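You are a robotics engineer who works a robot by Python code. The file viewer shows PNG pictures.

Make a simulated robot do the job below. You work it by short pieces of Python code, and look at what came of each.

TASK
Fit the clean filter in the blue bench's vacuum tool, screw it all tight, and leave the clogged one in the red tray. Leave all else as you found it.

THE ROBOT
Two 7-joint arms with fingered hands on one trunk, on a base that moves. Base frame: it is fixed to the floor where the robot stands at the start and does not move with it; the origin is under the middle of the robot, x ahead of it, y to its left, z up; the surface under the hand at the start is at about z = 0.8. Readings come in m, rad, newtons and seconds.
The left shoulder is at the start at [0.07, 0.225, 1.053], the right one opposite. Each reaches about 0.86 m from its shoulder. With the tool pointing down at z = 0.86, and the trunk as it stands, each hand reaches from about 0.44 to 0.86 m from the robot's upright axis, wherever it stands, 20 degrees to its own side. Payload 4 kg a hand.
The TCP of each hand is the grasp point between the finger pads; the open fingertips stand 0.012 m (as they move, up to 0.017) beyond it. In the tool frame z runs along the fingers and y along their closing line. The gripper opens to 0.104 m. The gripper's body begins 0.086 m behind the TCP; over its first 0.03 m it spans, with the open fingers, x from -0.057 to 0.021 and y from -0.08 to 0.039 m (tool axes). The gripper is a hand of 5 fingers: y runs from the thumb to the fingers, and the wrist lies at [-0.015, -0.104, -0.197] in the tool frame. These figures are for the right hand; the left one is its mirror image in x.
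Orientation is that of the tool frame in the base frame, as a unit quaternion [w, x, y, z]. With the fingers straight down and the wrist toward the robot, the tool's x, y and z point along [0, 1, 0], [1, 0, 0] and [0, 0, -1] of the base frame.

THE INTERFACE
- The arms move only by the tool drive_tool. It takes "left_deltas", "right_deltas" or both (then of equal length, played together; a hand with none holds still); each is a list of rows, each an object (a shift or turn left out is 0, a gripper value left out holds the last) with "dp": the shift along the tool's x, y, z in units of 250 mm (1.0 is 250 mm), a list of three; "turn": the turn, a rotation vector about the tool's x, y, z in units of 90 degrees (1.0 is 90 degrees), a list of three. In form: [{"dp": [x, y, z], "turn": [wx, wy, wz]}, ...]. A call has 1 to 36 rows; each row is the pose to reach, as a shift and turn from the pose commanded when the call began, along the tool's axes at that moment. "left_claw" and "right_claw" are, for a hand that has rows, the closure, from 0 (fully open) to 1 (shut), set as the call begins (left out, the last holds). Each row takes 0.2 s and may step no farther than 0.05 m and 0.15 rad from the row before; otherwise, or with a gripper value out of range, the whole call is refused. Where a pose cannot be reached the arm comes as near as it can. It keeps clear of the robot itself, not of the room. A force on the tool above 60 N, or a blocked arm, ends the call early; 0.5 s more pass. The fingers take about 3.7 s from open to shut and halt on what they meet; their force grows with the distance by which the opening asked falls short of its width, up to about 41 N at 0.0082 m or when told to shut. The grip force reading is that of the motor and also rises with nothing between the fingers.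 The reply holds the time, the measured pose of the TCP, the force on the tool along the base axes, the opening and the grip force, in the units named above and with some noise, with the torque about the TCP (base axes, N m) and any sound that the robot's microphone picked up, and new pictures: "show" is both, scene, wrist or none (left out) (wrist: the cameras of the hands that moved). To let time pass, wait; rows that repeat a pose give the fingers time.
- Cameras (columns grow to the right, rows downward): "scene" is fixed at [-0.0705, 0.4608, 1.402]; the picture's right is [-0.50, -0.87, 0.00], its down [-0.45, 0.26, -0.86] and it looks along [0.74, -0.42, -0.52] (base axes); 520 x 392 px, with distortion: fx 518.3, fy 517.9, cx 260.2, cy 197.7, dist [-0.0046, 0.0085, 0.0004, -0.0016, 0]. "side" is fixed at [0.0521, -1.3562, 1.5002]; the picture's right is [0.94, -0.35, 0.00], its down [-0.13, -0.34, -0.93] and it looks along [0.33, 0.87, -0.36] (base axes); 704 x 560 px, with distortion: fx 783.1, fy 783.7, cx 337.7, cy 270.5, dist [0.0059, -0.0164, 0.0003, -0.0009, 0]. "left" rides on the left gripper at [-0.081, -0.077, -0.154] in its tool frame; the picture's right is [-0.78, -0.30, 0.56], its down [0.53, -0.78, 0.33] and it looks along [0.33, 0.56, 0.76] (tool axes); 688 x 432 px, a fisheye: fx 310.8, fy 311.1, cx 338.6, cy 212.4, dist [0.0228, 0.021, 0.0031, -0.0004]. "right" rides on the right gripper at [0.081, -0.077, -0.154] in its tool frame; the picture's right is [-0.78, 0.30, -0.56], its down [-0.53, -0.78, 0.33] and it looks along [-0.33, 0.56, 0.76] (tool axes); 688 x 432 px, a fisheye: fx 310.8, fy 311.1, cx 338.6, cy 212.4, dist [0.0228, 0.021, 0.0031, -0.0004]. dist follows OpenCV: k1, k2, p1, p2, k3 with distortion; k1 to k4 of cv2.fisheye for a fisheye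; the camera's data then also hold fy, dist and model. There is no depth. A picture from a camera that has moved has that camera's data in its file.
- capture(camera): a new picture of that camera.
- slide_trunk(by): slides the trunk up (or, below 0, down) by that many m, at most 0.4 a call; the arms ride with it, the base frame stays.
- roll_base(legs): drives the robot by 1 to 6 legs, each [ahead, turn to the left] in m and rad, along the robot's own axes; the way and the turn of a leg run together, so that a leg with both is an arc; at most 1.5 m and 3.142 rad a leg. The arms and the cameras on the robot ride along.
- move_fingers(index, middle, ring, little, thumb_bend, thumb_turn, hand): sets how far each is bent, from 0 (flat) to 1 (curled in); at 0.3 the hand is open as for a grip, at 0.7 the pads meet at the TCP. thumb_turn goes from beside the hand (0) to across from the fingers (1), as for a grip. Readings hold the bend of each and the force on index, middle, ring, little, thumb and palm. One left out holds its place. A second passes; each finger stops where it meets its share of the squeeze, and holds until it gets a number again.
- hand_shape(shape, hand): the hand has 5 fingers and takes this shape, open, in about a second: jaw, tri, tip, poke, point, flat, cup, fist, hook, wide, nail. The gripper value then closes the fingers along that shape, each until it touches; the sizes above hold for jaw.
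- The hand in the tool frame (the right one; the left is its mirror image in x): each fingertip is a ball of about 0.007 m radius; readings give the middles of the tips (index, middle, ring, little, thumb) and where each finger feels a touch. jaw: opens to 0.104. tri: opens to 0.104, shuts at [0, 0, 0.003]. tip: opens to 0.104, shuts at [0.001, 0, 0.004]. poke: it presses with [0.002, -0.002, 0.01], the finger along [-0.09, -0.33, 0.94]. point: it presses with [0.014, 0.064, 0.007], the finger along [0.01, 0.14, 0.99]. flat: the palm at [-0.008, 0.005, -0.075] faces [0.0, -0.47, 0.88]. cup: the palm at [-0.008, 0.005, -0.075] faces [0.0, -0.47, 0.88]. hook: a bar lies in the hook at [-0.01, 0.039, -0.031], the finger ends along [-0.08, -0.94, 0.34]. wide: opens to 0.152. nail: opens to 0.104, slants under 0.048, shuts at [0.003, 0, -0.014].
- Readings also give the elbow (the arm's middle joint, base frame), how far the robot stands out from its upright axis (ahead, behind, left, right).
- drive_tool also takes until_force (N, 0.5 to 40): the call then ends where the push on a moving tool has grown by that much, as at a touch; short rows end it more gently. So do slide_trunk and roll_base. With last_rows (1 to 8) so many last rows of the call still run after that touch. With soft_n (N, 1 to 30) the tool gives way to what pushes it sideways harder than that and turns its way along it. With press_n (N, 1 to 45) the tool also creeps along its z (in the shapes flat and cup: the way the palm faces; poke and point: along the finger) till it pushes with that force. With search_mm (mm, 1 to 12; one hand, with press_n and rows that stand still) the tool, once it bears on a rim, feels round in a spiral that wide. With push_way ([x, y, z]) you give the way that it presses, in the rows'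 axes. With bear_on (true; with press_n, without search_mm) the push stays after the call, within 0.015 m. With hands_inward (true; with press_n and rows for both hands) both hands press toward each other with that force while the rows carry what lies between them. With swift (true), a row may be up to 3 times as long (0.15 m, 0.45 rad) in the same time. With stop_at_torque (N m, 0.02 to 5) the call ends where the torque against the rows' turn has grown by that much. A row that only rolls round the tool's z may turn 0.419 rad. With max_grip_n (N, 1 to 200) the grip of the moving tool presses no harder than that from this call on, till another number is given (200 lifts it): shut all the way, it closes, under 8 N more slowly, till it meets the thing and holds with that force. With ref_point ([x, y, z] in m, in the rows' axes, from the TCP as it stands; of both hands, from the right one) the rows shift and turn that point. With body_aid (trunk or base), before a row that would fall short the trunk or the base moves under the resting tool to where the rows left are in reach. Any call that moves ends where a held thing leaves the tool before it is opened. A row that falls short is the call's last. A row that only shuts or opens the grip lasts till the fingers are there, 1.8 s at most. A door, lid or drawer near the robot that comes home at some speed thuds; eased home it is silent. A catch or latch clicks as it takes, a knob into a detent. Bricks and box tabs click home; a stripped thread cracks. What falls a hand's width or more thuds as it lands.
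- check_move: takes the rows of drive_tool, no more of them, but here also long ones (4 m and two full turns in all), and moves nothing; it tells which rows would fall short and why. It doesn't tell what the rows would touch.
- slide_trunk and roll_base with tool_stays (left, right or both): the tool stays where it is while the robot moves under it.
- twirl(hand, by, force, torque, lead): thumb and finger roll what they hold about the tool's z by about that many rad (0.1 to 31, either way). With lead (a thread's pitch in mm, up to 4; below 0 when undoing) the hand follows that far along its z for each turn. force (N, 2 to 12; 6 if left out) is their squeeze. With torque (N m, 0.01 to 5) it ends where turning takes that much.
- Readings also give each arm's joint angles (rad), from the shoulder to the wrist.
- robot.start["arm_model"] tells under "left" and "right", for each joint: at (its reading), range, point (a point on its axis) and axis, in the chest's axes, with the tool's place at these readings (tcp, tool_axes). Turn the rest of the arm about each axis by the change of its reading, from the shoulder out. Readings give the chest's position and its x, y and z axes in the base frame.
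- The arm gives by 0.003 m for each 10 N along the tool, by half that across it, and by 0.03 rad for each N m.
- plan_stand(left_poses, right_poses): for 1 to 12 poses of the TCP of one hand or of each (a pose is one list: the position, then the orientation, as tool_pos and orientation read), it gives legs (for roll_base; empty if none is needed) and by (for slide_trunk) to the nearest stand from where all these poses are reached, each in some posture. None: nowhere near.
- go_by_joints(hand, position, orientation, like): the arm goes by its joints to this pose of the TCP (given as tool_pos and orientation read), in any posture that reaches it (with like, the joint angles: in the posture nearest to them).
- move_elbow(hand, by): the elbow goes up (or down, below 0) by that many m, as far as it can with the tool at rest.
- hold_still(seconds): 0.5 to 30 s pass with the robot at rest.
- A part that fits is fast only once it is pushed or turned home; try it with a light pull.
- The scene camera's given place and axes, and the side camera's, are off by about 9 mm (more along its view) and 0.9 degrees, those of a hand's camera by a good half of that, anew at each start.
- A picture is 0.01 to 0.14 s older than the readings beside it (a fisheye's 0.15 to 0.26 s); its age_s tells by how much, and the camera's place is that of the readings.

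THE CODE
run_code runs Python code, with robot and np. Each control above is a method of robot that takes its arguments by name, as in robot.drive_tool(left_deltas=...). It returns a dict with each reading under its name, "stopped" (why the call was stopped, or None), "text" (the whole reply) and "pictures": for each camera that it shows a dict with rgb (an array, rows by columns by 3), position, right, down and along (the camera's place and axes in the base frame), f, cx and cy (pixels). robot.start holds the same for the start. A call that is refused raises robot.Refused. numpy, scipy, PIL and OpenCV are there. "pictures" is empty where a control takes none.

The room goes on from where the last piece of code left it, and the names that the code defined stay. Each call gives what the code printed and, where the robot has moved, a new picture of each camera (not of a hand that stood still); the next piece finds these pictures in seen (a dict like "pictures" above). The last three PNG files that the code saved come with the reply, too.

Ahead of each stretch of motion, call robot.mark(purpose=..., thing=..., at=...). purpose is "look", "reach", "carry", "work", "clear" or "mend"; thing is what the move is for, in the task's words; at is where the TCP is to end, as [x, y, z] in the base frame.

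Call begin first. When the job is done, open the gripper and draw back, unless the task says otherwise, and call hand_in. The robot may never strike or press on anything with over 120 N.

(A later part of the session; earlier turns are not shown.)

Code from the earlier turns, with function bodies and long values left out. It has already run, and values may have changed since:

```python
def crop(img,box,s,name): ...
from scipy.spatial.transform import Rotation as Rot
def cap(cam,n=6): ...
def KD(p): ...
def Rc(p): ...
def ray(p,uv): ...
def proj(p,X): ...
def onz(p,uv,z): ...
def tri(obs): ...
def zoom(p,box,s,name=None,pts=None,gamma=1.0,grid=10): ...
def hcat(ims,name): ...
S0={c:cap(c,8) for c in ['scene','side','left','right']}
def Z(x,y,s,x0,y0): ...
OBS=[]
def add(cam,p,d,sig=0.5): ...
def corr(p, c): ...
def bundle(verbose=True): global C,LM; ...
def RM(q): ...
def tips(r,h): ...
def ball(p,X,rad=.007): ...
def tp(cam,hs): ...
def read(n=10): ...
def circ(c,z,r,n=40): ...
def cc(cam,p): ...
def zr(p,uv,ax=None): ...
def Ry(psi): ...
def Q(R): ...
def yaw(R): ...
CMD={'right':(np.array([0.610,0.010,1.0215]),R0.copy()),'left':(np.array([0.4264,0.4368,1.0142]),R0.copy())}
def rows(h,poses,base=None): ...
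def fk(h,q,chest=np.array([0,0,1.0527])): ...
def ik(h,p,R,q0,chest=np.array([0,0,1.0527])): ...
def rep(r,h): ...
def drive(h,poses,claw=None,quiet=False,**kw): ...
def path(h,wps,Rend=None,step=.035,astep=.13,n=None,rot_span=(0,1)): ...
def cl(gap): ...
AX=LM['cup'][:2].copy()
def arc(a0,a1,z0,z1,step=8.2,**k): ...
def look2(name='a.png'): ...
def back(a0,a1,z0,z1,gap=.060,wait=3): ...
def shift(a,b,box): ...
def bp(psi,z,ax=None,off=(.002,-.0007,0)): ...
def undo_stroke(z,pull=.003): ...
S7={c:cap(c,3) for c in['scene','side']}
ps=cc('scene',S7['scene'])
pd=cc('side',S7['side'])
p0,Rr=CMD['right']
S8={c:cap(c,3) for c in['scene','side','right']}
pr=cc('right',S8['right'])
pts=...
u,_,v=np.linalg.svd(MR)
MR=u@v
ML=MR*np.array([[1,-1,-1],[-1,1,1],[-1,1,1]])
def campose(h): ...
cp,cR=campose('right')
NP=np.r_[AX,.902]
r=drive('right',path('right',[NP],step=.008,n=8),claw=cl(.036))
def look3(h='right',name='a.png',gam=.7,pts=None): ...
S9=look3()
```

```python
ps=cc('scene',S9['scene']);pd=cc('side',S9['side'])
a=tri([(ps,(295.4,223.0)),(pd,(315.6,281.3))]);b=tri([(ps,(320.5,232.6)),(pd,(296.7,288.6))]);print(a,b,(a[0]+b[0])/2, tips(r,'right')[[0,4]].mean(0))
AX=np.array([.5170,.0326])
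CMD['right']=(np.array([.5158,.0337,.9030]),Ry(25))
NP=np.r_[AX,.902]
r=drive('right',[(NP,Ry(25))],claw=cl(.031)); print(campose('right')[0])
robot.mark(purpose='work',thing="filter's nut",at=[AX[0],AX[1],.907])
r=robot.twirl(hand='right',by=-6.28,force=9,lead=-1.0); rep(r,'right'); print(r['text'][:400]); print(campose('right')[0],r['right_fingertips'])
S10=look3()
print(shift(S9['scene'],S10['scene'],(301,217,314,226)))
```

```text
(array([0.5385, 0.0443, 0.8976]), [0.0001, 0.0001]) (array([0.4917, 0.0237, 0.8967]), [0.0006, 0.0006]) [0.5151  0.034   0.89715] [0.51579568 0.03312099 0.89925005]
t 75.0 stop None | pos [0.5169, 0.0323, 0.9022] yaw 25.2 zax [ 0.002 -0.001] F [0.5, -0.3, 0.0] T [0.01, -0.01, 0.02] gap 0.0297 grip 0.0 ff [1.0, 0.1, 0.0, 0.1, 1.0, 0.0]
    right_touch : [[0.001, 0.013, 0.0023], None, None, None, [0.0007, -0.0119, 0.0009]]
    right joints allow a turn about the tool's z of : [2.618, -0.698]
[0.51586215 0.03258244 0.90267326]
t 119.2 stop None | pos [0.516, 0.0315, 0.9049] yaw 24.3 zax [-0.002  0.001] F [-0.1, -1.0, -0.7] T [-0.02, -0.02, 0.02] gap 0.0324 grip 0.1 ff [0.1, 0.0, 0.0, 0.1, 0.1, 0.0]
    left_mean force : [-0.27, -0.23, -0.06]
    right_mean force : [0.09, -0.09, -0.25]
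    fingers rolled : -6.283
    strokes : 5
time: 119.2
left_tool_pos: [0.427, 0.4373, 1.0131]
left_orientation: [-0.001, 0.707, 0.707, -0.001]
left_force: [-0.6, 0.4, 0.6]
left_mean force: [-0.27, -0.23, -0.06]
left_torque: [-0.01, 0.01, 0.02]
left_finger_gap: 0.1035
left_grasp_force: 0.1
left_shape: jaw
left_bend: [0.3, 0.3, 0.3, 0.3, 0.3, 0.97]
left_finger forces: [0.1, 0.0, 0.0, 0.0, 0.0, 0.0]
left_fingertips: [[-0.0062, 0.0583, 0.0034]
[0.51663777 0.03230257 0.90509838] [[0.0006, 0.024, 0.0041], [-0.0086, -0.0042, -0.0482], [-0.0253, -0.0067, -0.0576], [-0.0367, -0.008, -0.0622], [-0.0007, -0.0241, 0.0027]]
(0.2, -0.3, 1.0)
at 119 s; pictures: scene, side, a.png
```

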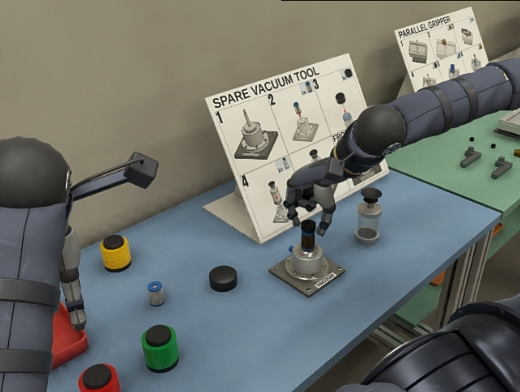

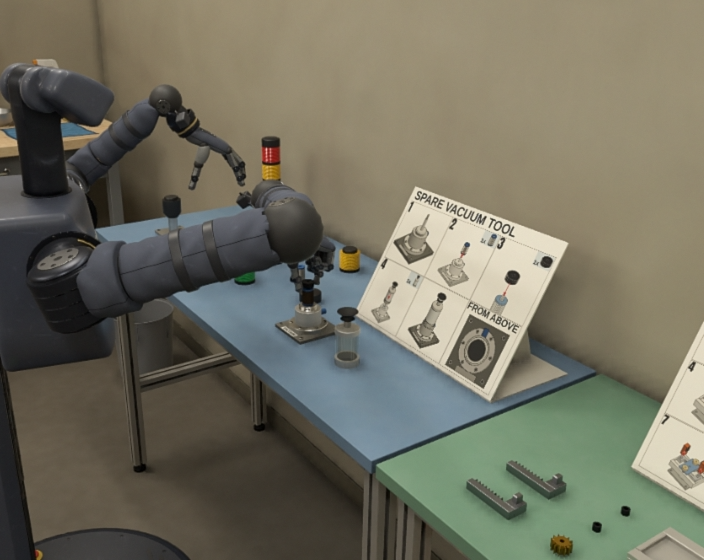

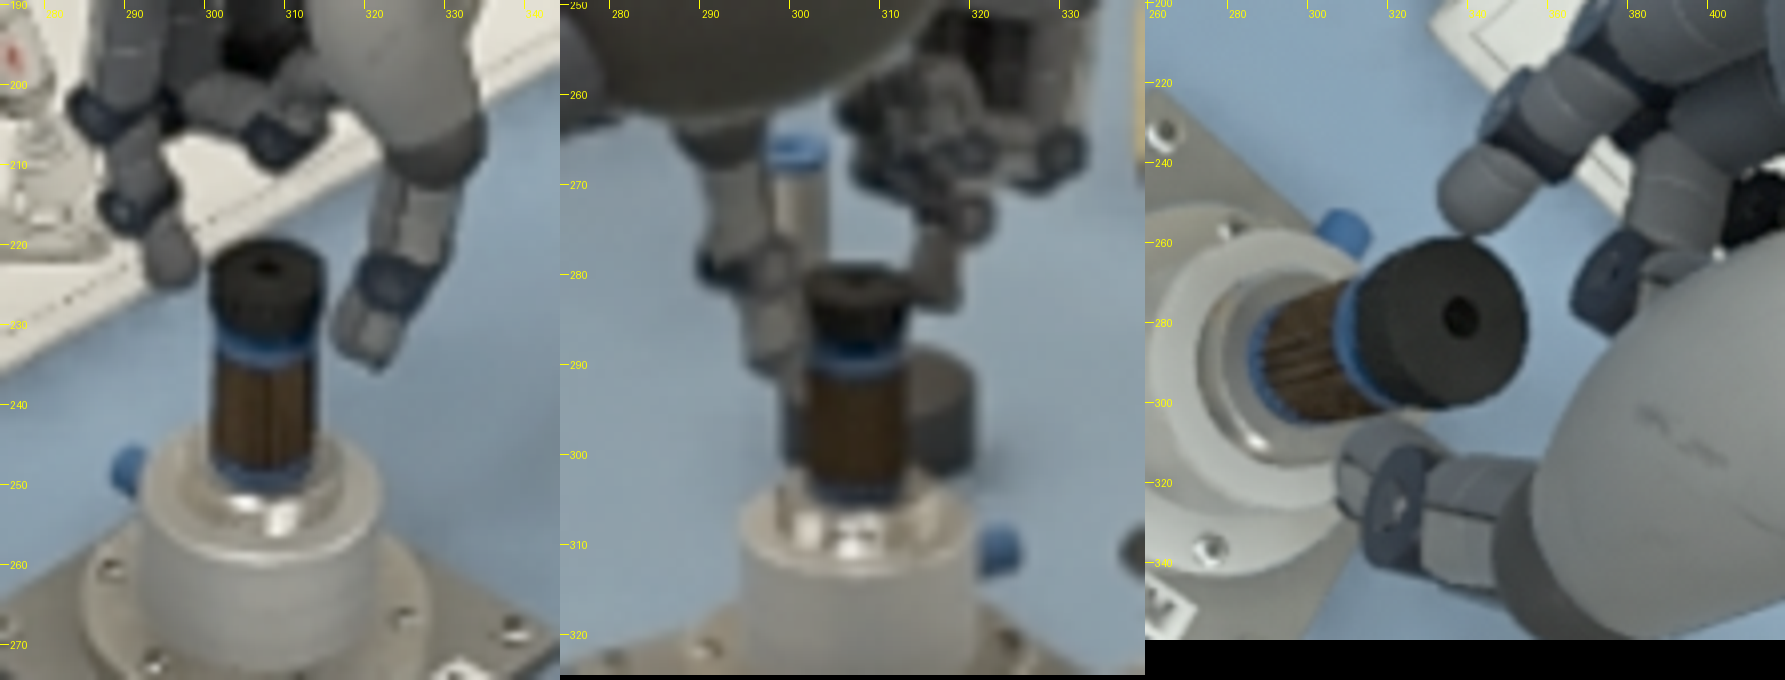

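```python
def toolcam(h,p):
    q=dict(p); M=MR if h=='right' else ML
    q['right'],q['down'],q['along']=M; q['position']=np.array([.081 if h=='right' else -.081,-.0773,-.1542]); return corr(q,C[h])
pt=toolcam('right',S10['right'])
for z in(-.006,-.004,-.002,0,.002): print(onz(pt,(338.6,278.2),z).round(4))
pr=cc('right',S10['right']); print(zr(pr,(338.6,278.2)))
pts=np.vstack([ball(pt,np.array(X)) for X in np.array(r['right_fingertips'])[[0,4]]]+[proj(pr,circ(AX,z,rr,30)) for z,rr in[(.9055,.013),(.856,.012),(.847,.0265)]])
zoom(S10['right'],(260,200,420,360),8,'a.png',pts=pts,gamma=.6)
```

```text
[ 0.0021 -0.001  -0.006 ]
[ 0.001  -0.0001 -0.004 ]
[-0.0001  0.0008 -0.002 ]
[-0.0012  0.0018  0.    ]
[-0.0023  0.0027  0.002 ]
(0.9077, 0.0001)
at 119 s; pictures: a.png
```

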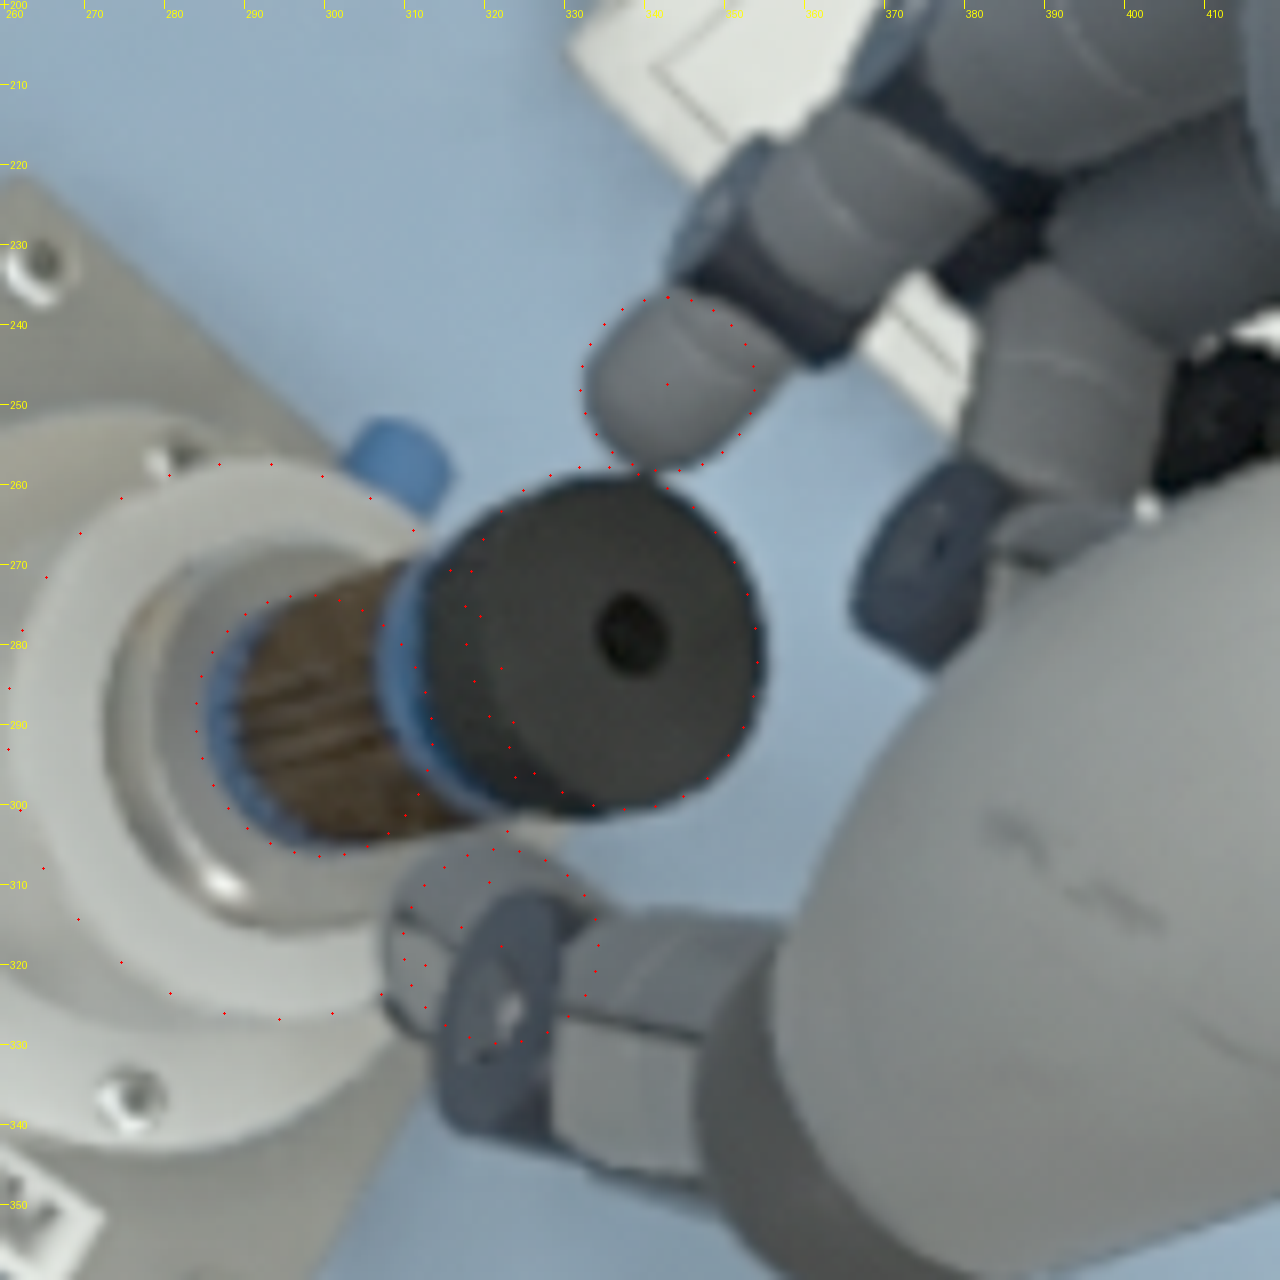

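```python
r=robot.twirl(hand='right',by=-15.0,force=7,lead=-1.0); rep(r,'right'); print(campose('right')[0],r['right_fingertips'])
S11=look3()
print(shift(S9['scene'],S11['scene'],(301,217,314,226)))
```

```text
t 181.2 stop None | pos [0.5187, 0.0328, 0.9058] yaw 44.4 zax [0.01  0.004] F [0.0, 0.9, 0.1] T [0.01, -0.01, 0.01] gap 0.0295 grip 0.0 ff [0.1, 0.1, 0.1, 0.0, 0.1, 0.1]
    left_mean force : [-0.03, 0.02, -0.04]
    right_mean force : [-0.02, 0.05, -0.51]
    fingers rolled : -9.774
    strokes : 7
[0.51778773 0.03286133 0.90751085] [[0.0007, 0.0208, 0.0036], [-0.0088, -0.0038, -0.0512], [-0.0247, -0.0054, -0.0594], [-0.0366, -0.0079, -0.0649], [-0.0002, -0.0228, 0.0036]]
(0.6, -0.9, 0.99)
at 181 s; pictures: scene, right, side, a.png
```

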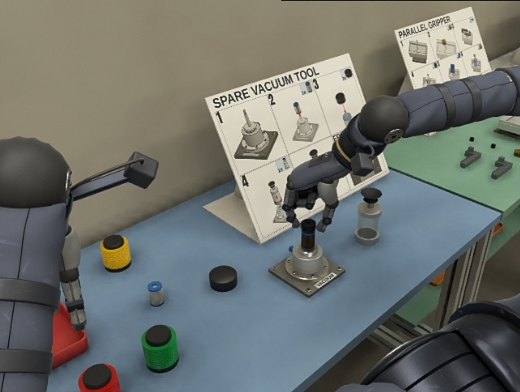

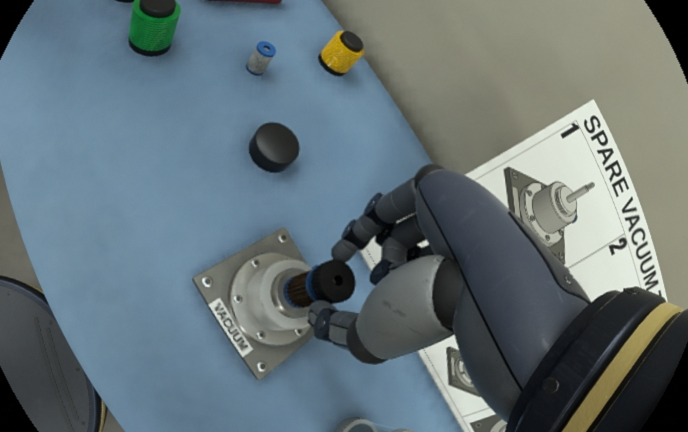

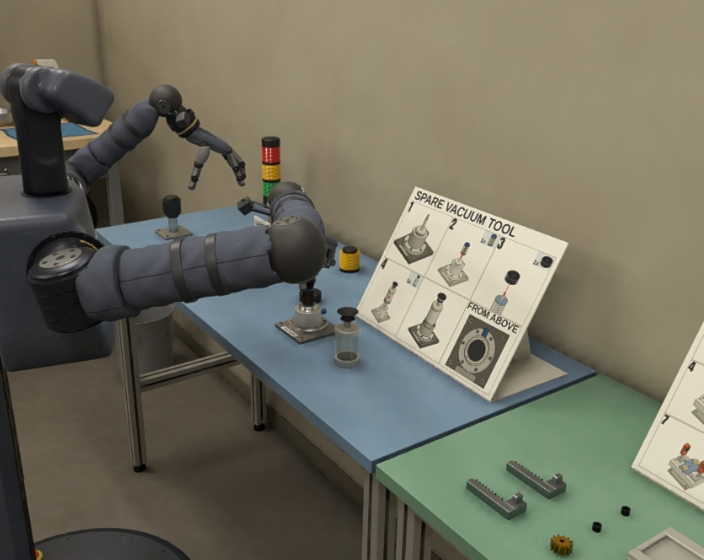

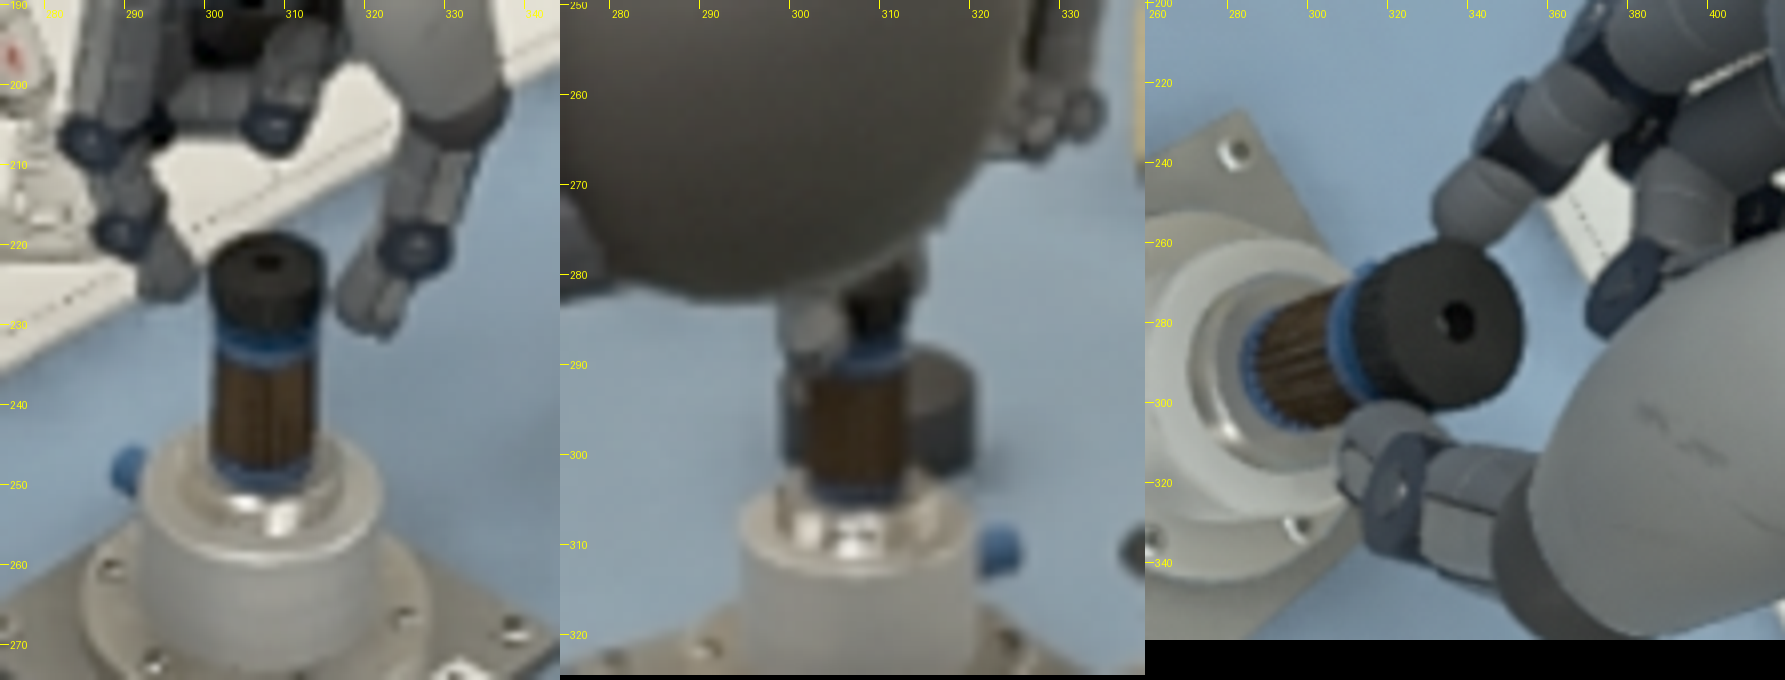

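```python
print(r['text']); print(r.keys())
```

```text
time: 181.2
left_tool_pos: [0.427, 0.4373, 1.0131]
left_orientation: [-0.001, 0.707, 0.707, -0.001]
left_force: [0.2, 0.0, 0.7]
left_mean force: [-0.03, 0.02, -0.04]
left_torque: [0.01, -0.01, -0.02]
left_finger_gap: 0.1035
left_grasp_force: 0.1
left_shape: jaw
left_bend: [0.3, 0.3, 0.3, 0.3, 0.3, 0.97]
left_finger forces: [0.0, 0.0, 0.0, 0.0, 0.1, 0.0]
left_fingertips: [[-0.0062, 0.0583, 0.0034], [0.0117, 0.0593, 0.0039], [0.028, 0.0601, 0.0], [0.0434, 0.057, -0.0196], [-0.0006, -0.0593, 0.0025]]
left_joint angles: [0.293, 1.419, 0.37, 2.023, 1.449, -1.644, 0.393]
left_elbow: [0.0994, 0.5554, 1.018]
right_tool_pos: [0.5187, 0.0328, 0.9058]
right_orientation: [0.004, 0.388, 0.922, 0.004]
right_force: [0.0, 0.9, 0.1]
right_mean force: [-0.02, 0.05, -0.51]
right_torque: [0.01, -0.01, 0.01]
right_finger_gap: 0.0295
right_grasp_force: 0.0
right_shape: tip
right_bend: [0.58, 0.95, 0.98, 0.98, 0.58, 1.0]
right_finger forces: [0.1, 0.1, 0.1, 0.0, 0.1, 0.1]
right_fingertips: [[0.0007, 0.0208, 0.0036], [-0.0088, -0.0038, -0.0512], [-0.0247, -0.0054, -0.0594], [-0.0366, -0.0079, -0.0649], [-0.0002, -0.0228, 0.0036]]
right_joint angles: [1.806, 0.45, -1.696, 1.833, -1.796, 0.972, -2.409]
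right_elbow: [0.3697, -0.3505, 1.1217]
trunk travel left (down, up): [-0.548, 0.392]
robot x, y, heading: [0.0019, -0.0025, 0.003]
stands out: [0.577, 0.27, 0.621, 0.413]
chest position: [-0.0003, -0.0006, 1.0543]
chest axes: [[1.0, 0.0, -0.0001], [0.0, 1.0, -0.0002], [0.0001, 0.0002, 1.0]]
fingers rolled: -9.774
strokes: 7
dict_keys(['stopped', 'text', 'time', 'left_tool_pos', 'left_orientation', 'left_force', 'left_mean force', 'left_torque', 'left_finger_gap', 'left_grasp_force', 'left_shape', 'left_bend', 'left_finger forces', 'left_fingertips', 'left_joint angles', 'left_elbow', 'right_tool_pos', 'right_orientation', 'right_force', 'right_mean force', 'right_torque', 'right_finger_gap', 'right_grasp_force', 'right_shape', 'right_bend', 'right_finger forces', 'right_fingertips', 'right_joint angles', 'right_elbow', 'trunk travel left (down, up)', 'robot x, y, heading', 'stands out', 'chest position', 'chest axes', 'fingers rolled', 'strokes', 'pictures'])
at 181 s; pictures: none, as the robot has not moved
```

```python
def sync(h,r):
    cp,cR=campose(h); R=Rot.from_matrix([cR,RM(r[h+'_orientation'])]).mean().as_matrix()
    CMD[h]=((cp+np.array(r[h+'_tool_pos']))/2,R); return CMD[h]
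print(sync('right',r))
NK=dict(ax=AX,off=(0,0,0))
nturn=np.degrees(6.28+9.77)
def nut_rise():
    S=cap('scene',3); sh=shift(S9['scene'],S,(303,216,313,226)); return round(-sh[1]/.48,1),sh
def nut_undo(a0,z,pull=.0028):
    drive('right',[bp(a0,z,**NK)]*(2 if a0==55 else 1)+arc(a0,-65,z,z,step=16.5,**NK),claw=cl(.038),quiet=True)
    r=drive('right',[bp(-65,z,**NK)],claw=cl(.020),max_grip_n=9)
    P_=arc(-65,47,z,z+.0004,**NK)+arc(47,55,z+.0004,z+pull,step=4,**NK)
    return drive('right',P_+[P_[-1]])
a0=44
for i in range(4):
    z=.902+.001*nturn/360
    r=nut_undo(a0,z); a0=55; nturn+=120
    rise,sh=nut_rise(); print('nturn',nturn,'rise',rise,'exp',nturn/360,sh,campose('right')[0])
    if r['stopped'] or abs(rise-nturn/360)>1.1 or r['right_force'][2]>-1.0: break
S12=look3()
```

```text
(array([0.51824386, 0.03283067, 0.90665543]), array([[-0.69956582,  0.71450166,  0.00974872],
       [ 0.71455308,  0.6995746 ,  0.00304571],
       [-0.00464379,  0.00909666, -0.99994784]]))
t 184.8 stop None | pos [0.5155, 0.0307, 0.9048] yaw -64.8 zax [0.004 0.001] F [-0.6, -2.5, 0.2] T [0.0, 0.01, -0.03] gap 0.0246 grip 4.2 ff [3.4, 0.0, 0.0, 0.0, 1.6, 0.0]
    left_mean force : [-0.05, -0.07, -0.09]
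    right_mean force : [0.07, -0.71, 0.01]
    right_touch : [[0.0021, 0.0144, 0.004], None, None, None, [0.0028, -0.0114, 0.0017]]
    right joints allow a turn about the tool's z of : [1.222, -2.269]
t 188.6 stop None | pos [0.5185, 0.0321, 0.9053] yaw 55.6 zax [0.005 0.003] F [2.8, -1.6, -1.7] T [-0.04, -0.02, -0.02] gap 0.023 grip 9.4 ff [6.9, 0.0, 0.1, 0.0, 6.6, 0.0]
    right_touch : [[-0.0008, 0.0121, 0.003], None, None, None, [0.0011, -0.0126, 0.0017]]
    right joints allow a turn about the tool's z of : [3.142, -0.175]
nturn 1039.5972611849713 rise 2.3 exp 2.887770169958254 (1.1, -1.1, 0.99) [0.51645    0.03315382 0.90473397]
t 192.4 stop None | pos [0.516, 0.0332, 0.9052] yaw -64.7 zax [0. 0.] F [0.1, -0.6, -0.6] T [0.03, 0.01, 0.02] gap 0.0223 grip 9.0 ff [7.2, 0.1, 0.0, 0.0, 7.5, 0.1]
    left_mean force : [0.0, 0.09, 0.09]
    right_mean force : [-0.31, -0.06, 0.1]
    right_touch : [[-0.0002, 0.0119, 0.0029], None, None, None, [0.001, -0.0114, 0.0028]]
    right joints allow a turn about the tool's z of : [1.047, -2.269]
t 196.0 stop None | pos [0.5168, 0.0318, 0.9074] yaw 55.1 zax [ 0.002 -0.001] F [1.7, -1.9, -0.8] T [0.02, -0.04, 0.0] gap 0.0231 grip 9.1 ff [7.0, 0.1, 0.0, 0.0, 7.7, 0.0]
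    right_touch : [[0.0002, 0.013, 0.0033], None, None, None, [0.0015, -0.0112, 0.003]]
    right joints allow a turn about the tool's z of : [3.142, -0.175]
nturn 1159.5972611849713 rise 5.0 exp 3.221103503291587 (1.4, -2.4, 0.94) [0.51673964 0.03202877 0.90845506]
at 196 s; pictures: scene, right, side, a.png
```

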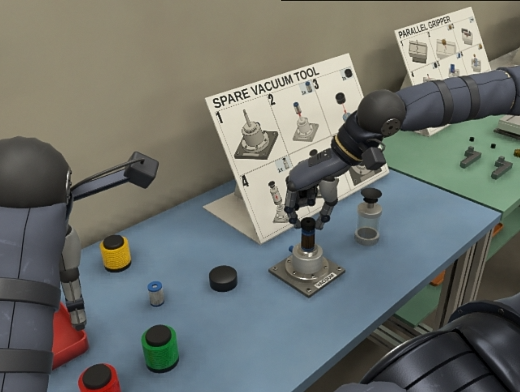

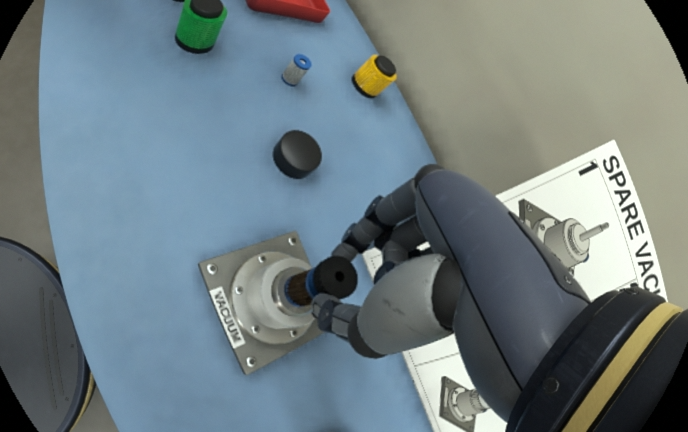

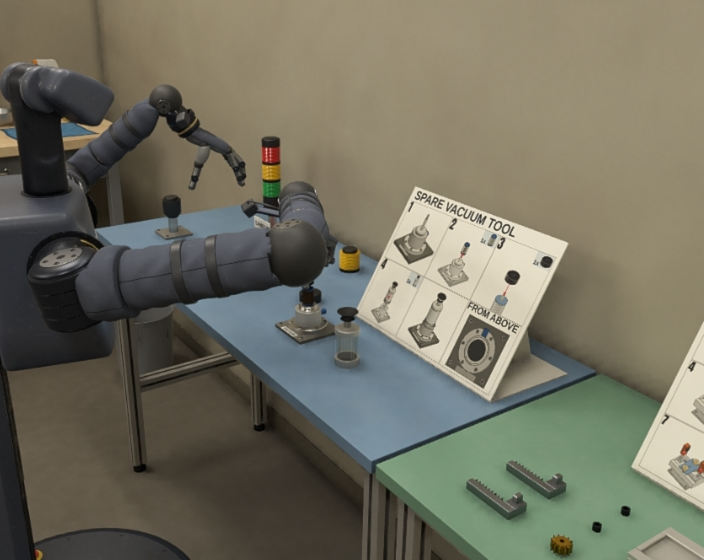

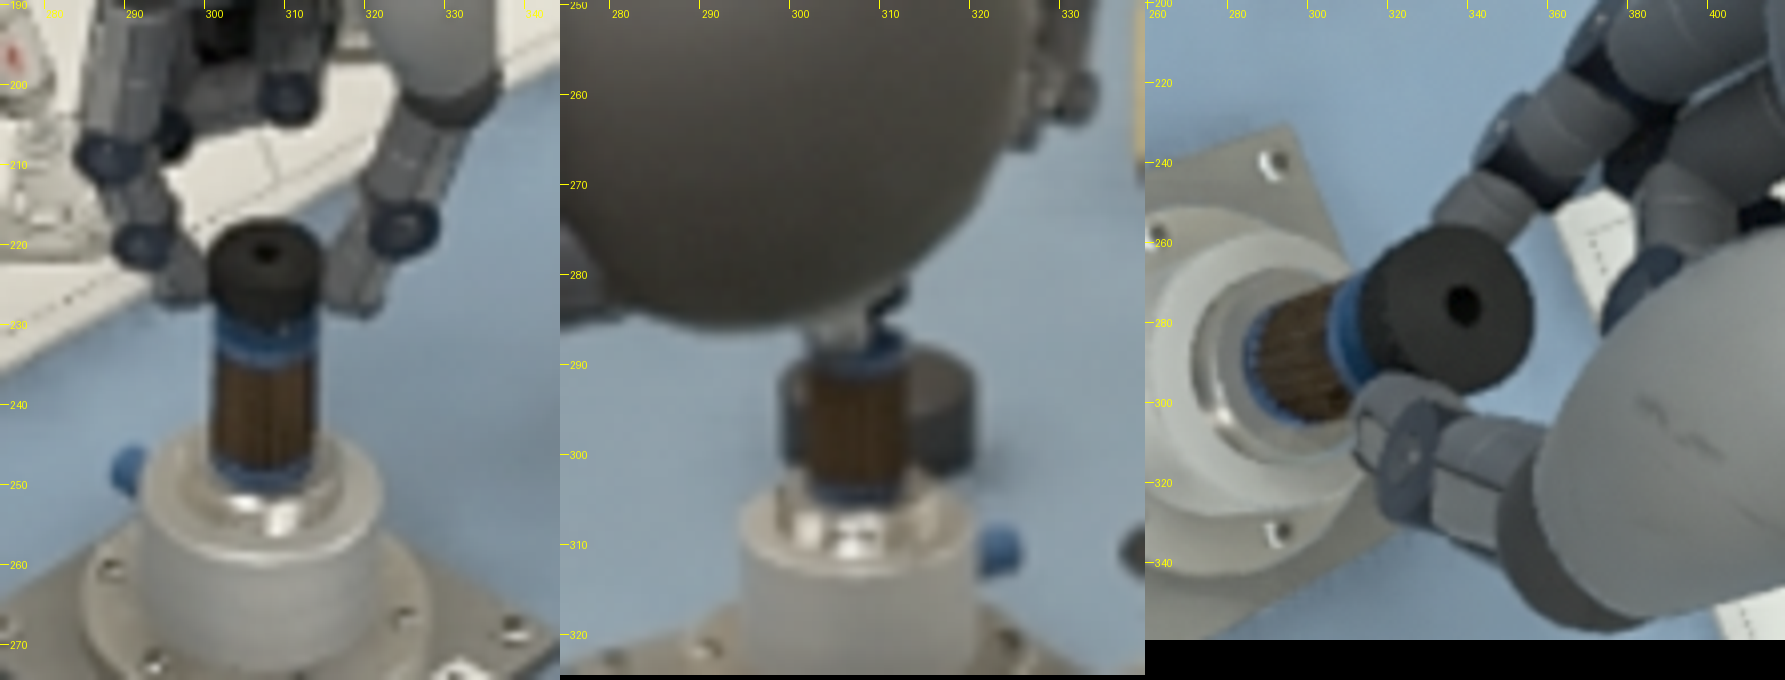

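```python
HOLD=np.array([.50,-.26,.985])
robot.mark(purpose='carry',thing="filter's nut",at=HOLD.tolist())
p0,Rr=CMD['right']
r=drive('right',[(p0+[.0005,-.0005,d],Rr) for d in(.001,.003,.006,.010,.015,.02)],until_force=4)
print(campose('right')[0]); NUT_UP=(CMD['right'][0].copy(),campose('right')[0],np.array(r['right_tool_pos']))
S13=look3()
```

```text
t 197.7 stop None | pos [0.5163, 0.0316, 0.9283] yaw 54.8 zax [0.003 0.001] F [-0.1, 0.4, -0.2] T [0.02, 0.01, 0.02] gap 0.0231 grip 9.4 ff [7.7, 0.0, 0.0, 0.0, 7.6, 0.1]
    right_touch : [[0.0004, 0.014, 0.0025], None, None, None, [0.0008, -0.0101, 0.0035]]
    right joints allow a turn about the tool's z of : [2.967, -0.175]
[0.51571369 0.03266604 0.92727227]
at 198 s; pictures: scene, right, side, a.png
```

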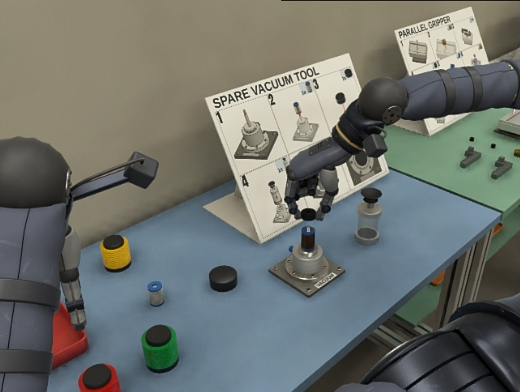

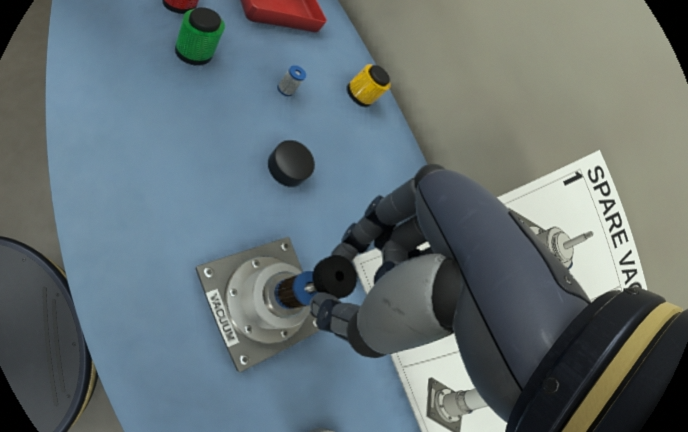

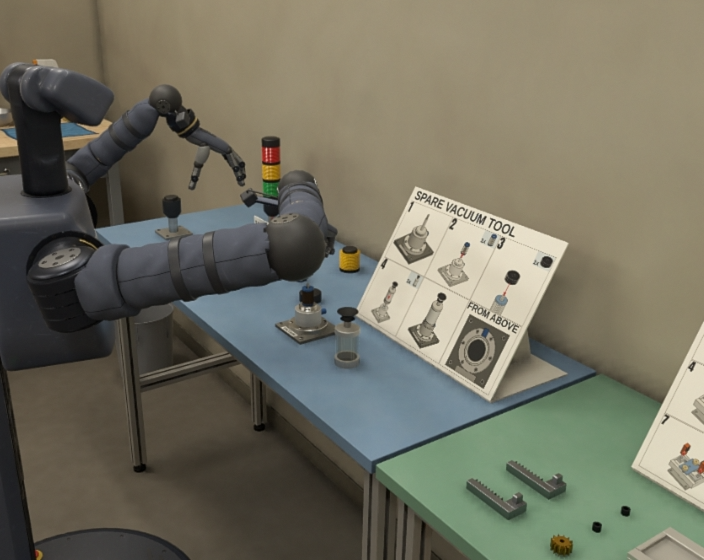

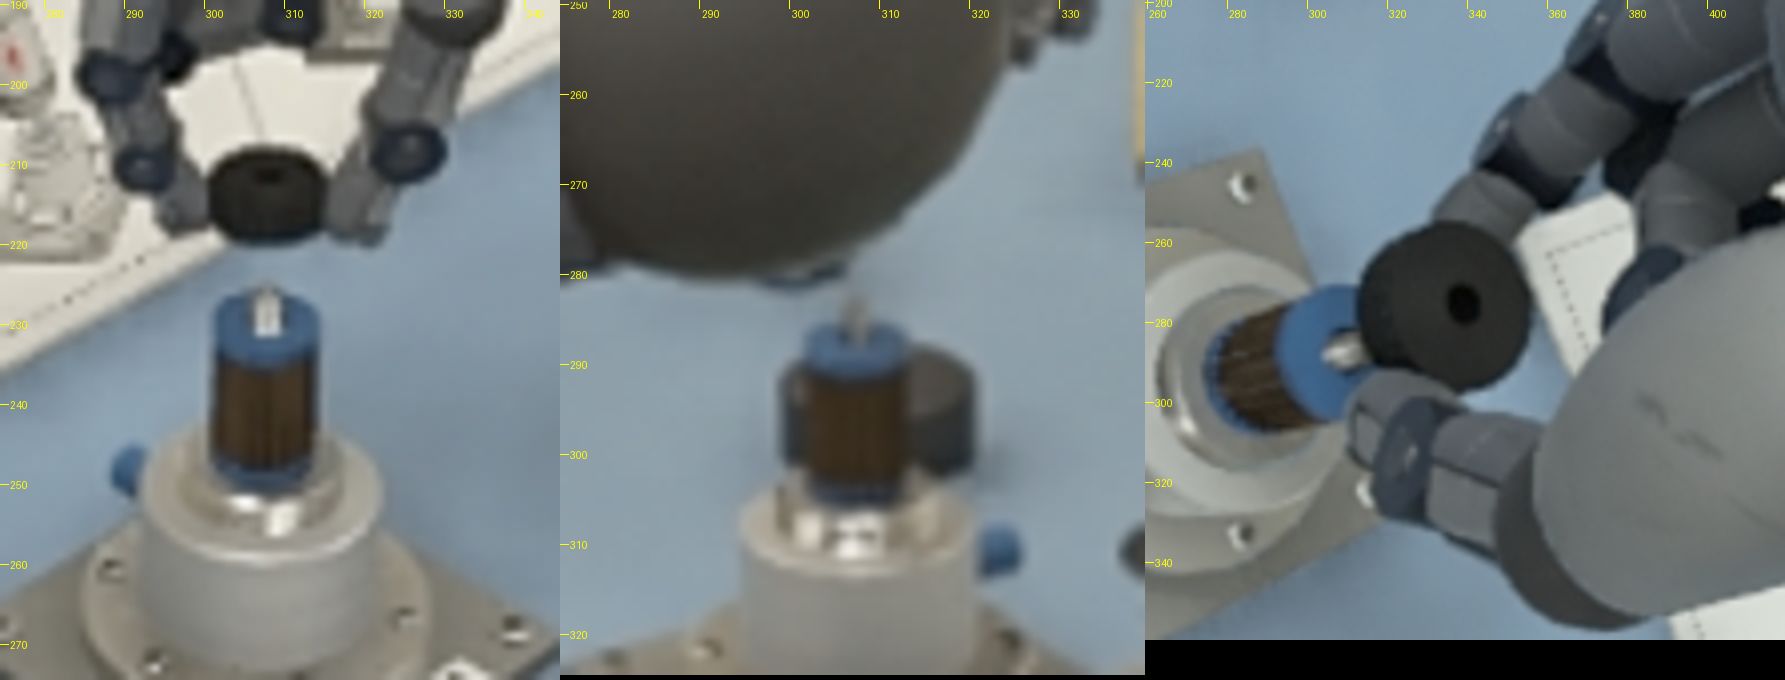

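```python
HOLD=np.array([.495,-.19,.965])
robot.mark(purpose='carry',thing="filter's nut",at=HOLD.tolist())
P_=path('right',[[.512,-.02,.955],HOLD],Ry(40),step=.035)
print(robot.check_move(right_deltas=rows('right',P_))['text'])
r=drive('right',P_)
print('stack',tri([(cc('side',S0['side']),(271,139)),(cc('left',S0['left']),(135,203))]),'joy',tri([(cc('side',S0['side']),(171,197)),(cc('left',S0['left']),(228,420))]))
print('cap',tri([(cc('scene',S0['scene']),(223,274)),(cc('left',S0['left']),(543.5,94))]))
print('stud',tri([(cc('scene',S13['scene']),Z(268,293,8,275,190)),(cc('side',S13['side']),Z(857-560,300,9,275,250))]))
print(sync('left',r))
F0=np.r_[AX,.884]; TRAY=np.array([.59,.483,.832]); F1=np.r_[LM['filt'][:2],.828]
seq=[(np.r_[AX,.93],Ry(-45)),(F0,Ry(-45)),(np.r_[AX,.94],Ry(-45)),(TRAY+[0,0,.07],Ry(0)),(TRAY,Ry(0)),(TRAY+[0,0,.07],Ry(0)),(F1+[0,0,.05],Ry(-20)),(F1,Ry(-20))]
print(robot.check_move(left_deltas=rows('left',seq))['text'])
q=np.array(r['left_joint angles'])
for p,R in seq:
    q,e=ik('left',p,R,q); print(q.round(2),round(e,4),fk('left',q)[2][[3,5]].round(2).tolist())
```

```text
every row is in reach
right fingertips at the last pose, as now bent (base frame): [[0.508, -0.179, 0.961], [0.498, -0.199, 1.024], [0.507, -0.212, 1.031], [0.514, -0.222, 1.036], [0.481, -0.201, 0.962]]
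t 200.0 stop None | pos [0.4949, -0.1903, 0.9661] yaw 40.5 zax [-0.001 -0.002] F [-0.3, -0.2, -0.1] T [0.0, 0.01, 0.02] gap 0.0223 grip 8.7 ff [7.6, 0.1, 0.0, 0.0, 7.6, 0.0]
    right_touch : [[-0.0001, 0.0137, 0.0042], None, None, None, [0.001, -0.0113, 0.0026]]
    right joints allow a turn about the tool's z of : [6.109, 0.0]
stack (array([0.6303, 0.6703, 1.0584]), [0.0004, 0.0004]) joy (array([0.3643, 0.7355, 0.904 ]), [0.0018, 0.0018])
cap (array([0.5711, 0.1758, 0.8166]), [0.0005, 0.0005])
stud (array([0.5167, 0.0332, 0.9007]), [0.0009, 0.0009])
(array([0.42718502, 0.43664369, 1.01411618]), array([[-2.08292332e-04,  9.99999392e-01, -1.08313625e-03],
       [ 9.99999852e-01,  2.08836921e-04,  5.02700443e-04],
       [ 5.02926336e-04, -1.08303138e-03, -9.99999287e-01]]))
every row is in reach
left fingertips at the last pose, as now bent (base frame): [[0.639, 0.271, 0.824], [0.645, 0.287, 0.823], [0.652, 0.302, 0.827], [0.655, 0.317, 0.846], [0.531, 0.317, 0.825]]
[ 1.05  0.31 -0.65  1.9   0.95 -1.76  0.28] 0.0 [[0.35, 0.31, 0.91], [0.45, 0.12, 1.13]]
[ 0.95  0.34 -0.68  1.92  0.89 -1.68  0.25] 0.0 [[0.34, 0.32, 0.88], [0.45, 0.12, 1.08]]
[ 1.07  0.3  -0.64  1.89  0.97 -1.78  0.28] 0.0 [[0.36, 0.31, 0.92], [0.45, 0.12, 1.14]]
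[ 0.81  0.96 -0.2   1.48  0.97 -1.52  0.04] 0.0 [[0.22, 0.49, 0.93], [0.49, 0.5, 1.1]]
[ 0.63  0.95 -0.17  1.49  0.95 -1.37  0.03] 0.0 [[0.2, 0.49, 0.91], [0.49, 0.5, 1.03]]
[ 0.81  0.96 -0.19  1.48  0.97 -1.52  0.04] 0.0 [[0.22, 0.49, 0.93], [0.49, 0.5, 1.1]]
[ 0.81  0.76 -0.35  1.75  0.97 -1.57  0.1 ] 0.0 [[0.26, 0.45, 0.9], [0.49, 0.35, 1.08]]
[ 0.69  0.76 -0.35  1.75  0.93 -1.46  0.08] 0.0 [[0.24, 0.45, 0.88], [0.49, 0.35, 1.03]]
at 200 s; pictures: scene, right, side
```

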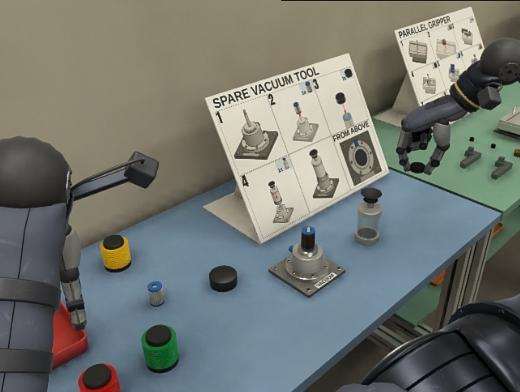

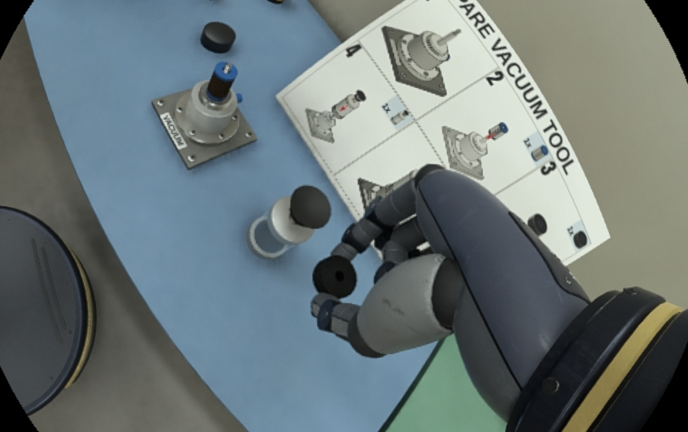

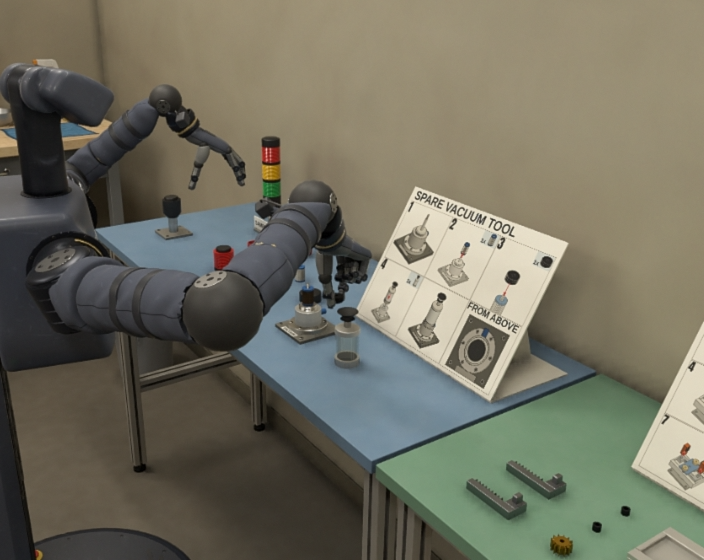

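```python
robot.mark(purpose='reach',thing="clogged filter",at=F0.tolist())
r=robot.hand_shape(shape='tri',hand='left')
P_=path('left',[[.50,.13,.975],np.r_[AX,.925]],Ry(-45),step=.045)
r=drive('left',P_+[P_[-1]],claw=cl(.042))
print(r['left_elbow'],r['left_joint angles'],campose('left'),r['left_fingertips']); r14=r
S14={c:cap(c,3) for c in['scene','side','left','right']}
pl=cc('left',S14['left'])
pts=np.vstack([proj(pl,circ(AX,z,rr,30)) for z,rr in[(.890,.012),(.856,.012),(.847,.0265)]]+[proj(pl,[LM[k] for k in['FL','FR','NL','NR','bBL','pcup']])]+[ball(pl,X) for X in tips(r,'left')[[0,1,4]]])
zoom(S14['left'],(250,170,520,400),5,'a.png',pts=pts,gamma=.7)
pr=cc('right',S14['right'])
pts=np.vstack([proj(pr,circ(AX,z,rr,30)) for z,rr in[(.890,.012),(.856,.012),(.847,.0265)]]+[proj(pr,[LM[k] for k in['FL','FR','NL','NR','bBL','pcup']])]+[ball(pr,X) for X in tips(r,'left')[[0,1,4]]])
zoom(S14['right'],(140,0,300,180),6,'b.png',pts=pts,gamma=.7)
```

```text
t 203.9 stop None | pos [0.5185, 0.0327, 0.926] yaw -45.0 zax [-0.001  0.002] F [0.1, -0.6, -0.6] T [0.03, -0.02, 0.0] gap 0.0426 grip 0.1 ff [0.0, 0.0, 0.0, 0.0, 0.0, 0.0]
    right_touch : [[-0.0006, 0.0125, 0.004], None, None, None, [-0.0004, -0.0106, 0.0036]]
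    left joints allow a turn about the tool's z of : [0.524, -0.175]
[0.3197, 0.3892, 1.1904] [-1.049, 2.562, 1.147, 1.897, 1.609, -0.757, 0.574] (array([0.51600499, 0.03246811, 0.92575888]), array([[ 7.09288824e-01,  7.04910992e-01, -2.18565236e-03],
       [ 7.04917184e-01, -7.09232720e-01,  1.90342943e-03],
       [-1.68229236e-04, -2.96429746e-03, -9.99989302e-01]])) [[-0.0079, 0.0277, 0.0045], [0.0089, 0.0284, 0.0034], [0.0252, -0.0079, -0.055], [0.0373, -0.0084, -0.0613], [0.0007, -0.0276, 0.0033]]
at 204 s; pictures: scene, left, side, a.png, b.png
```

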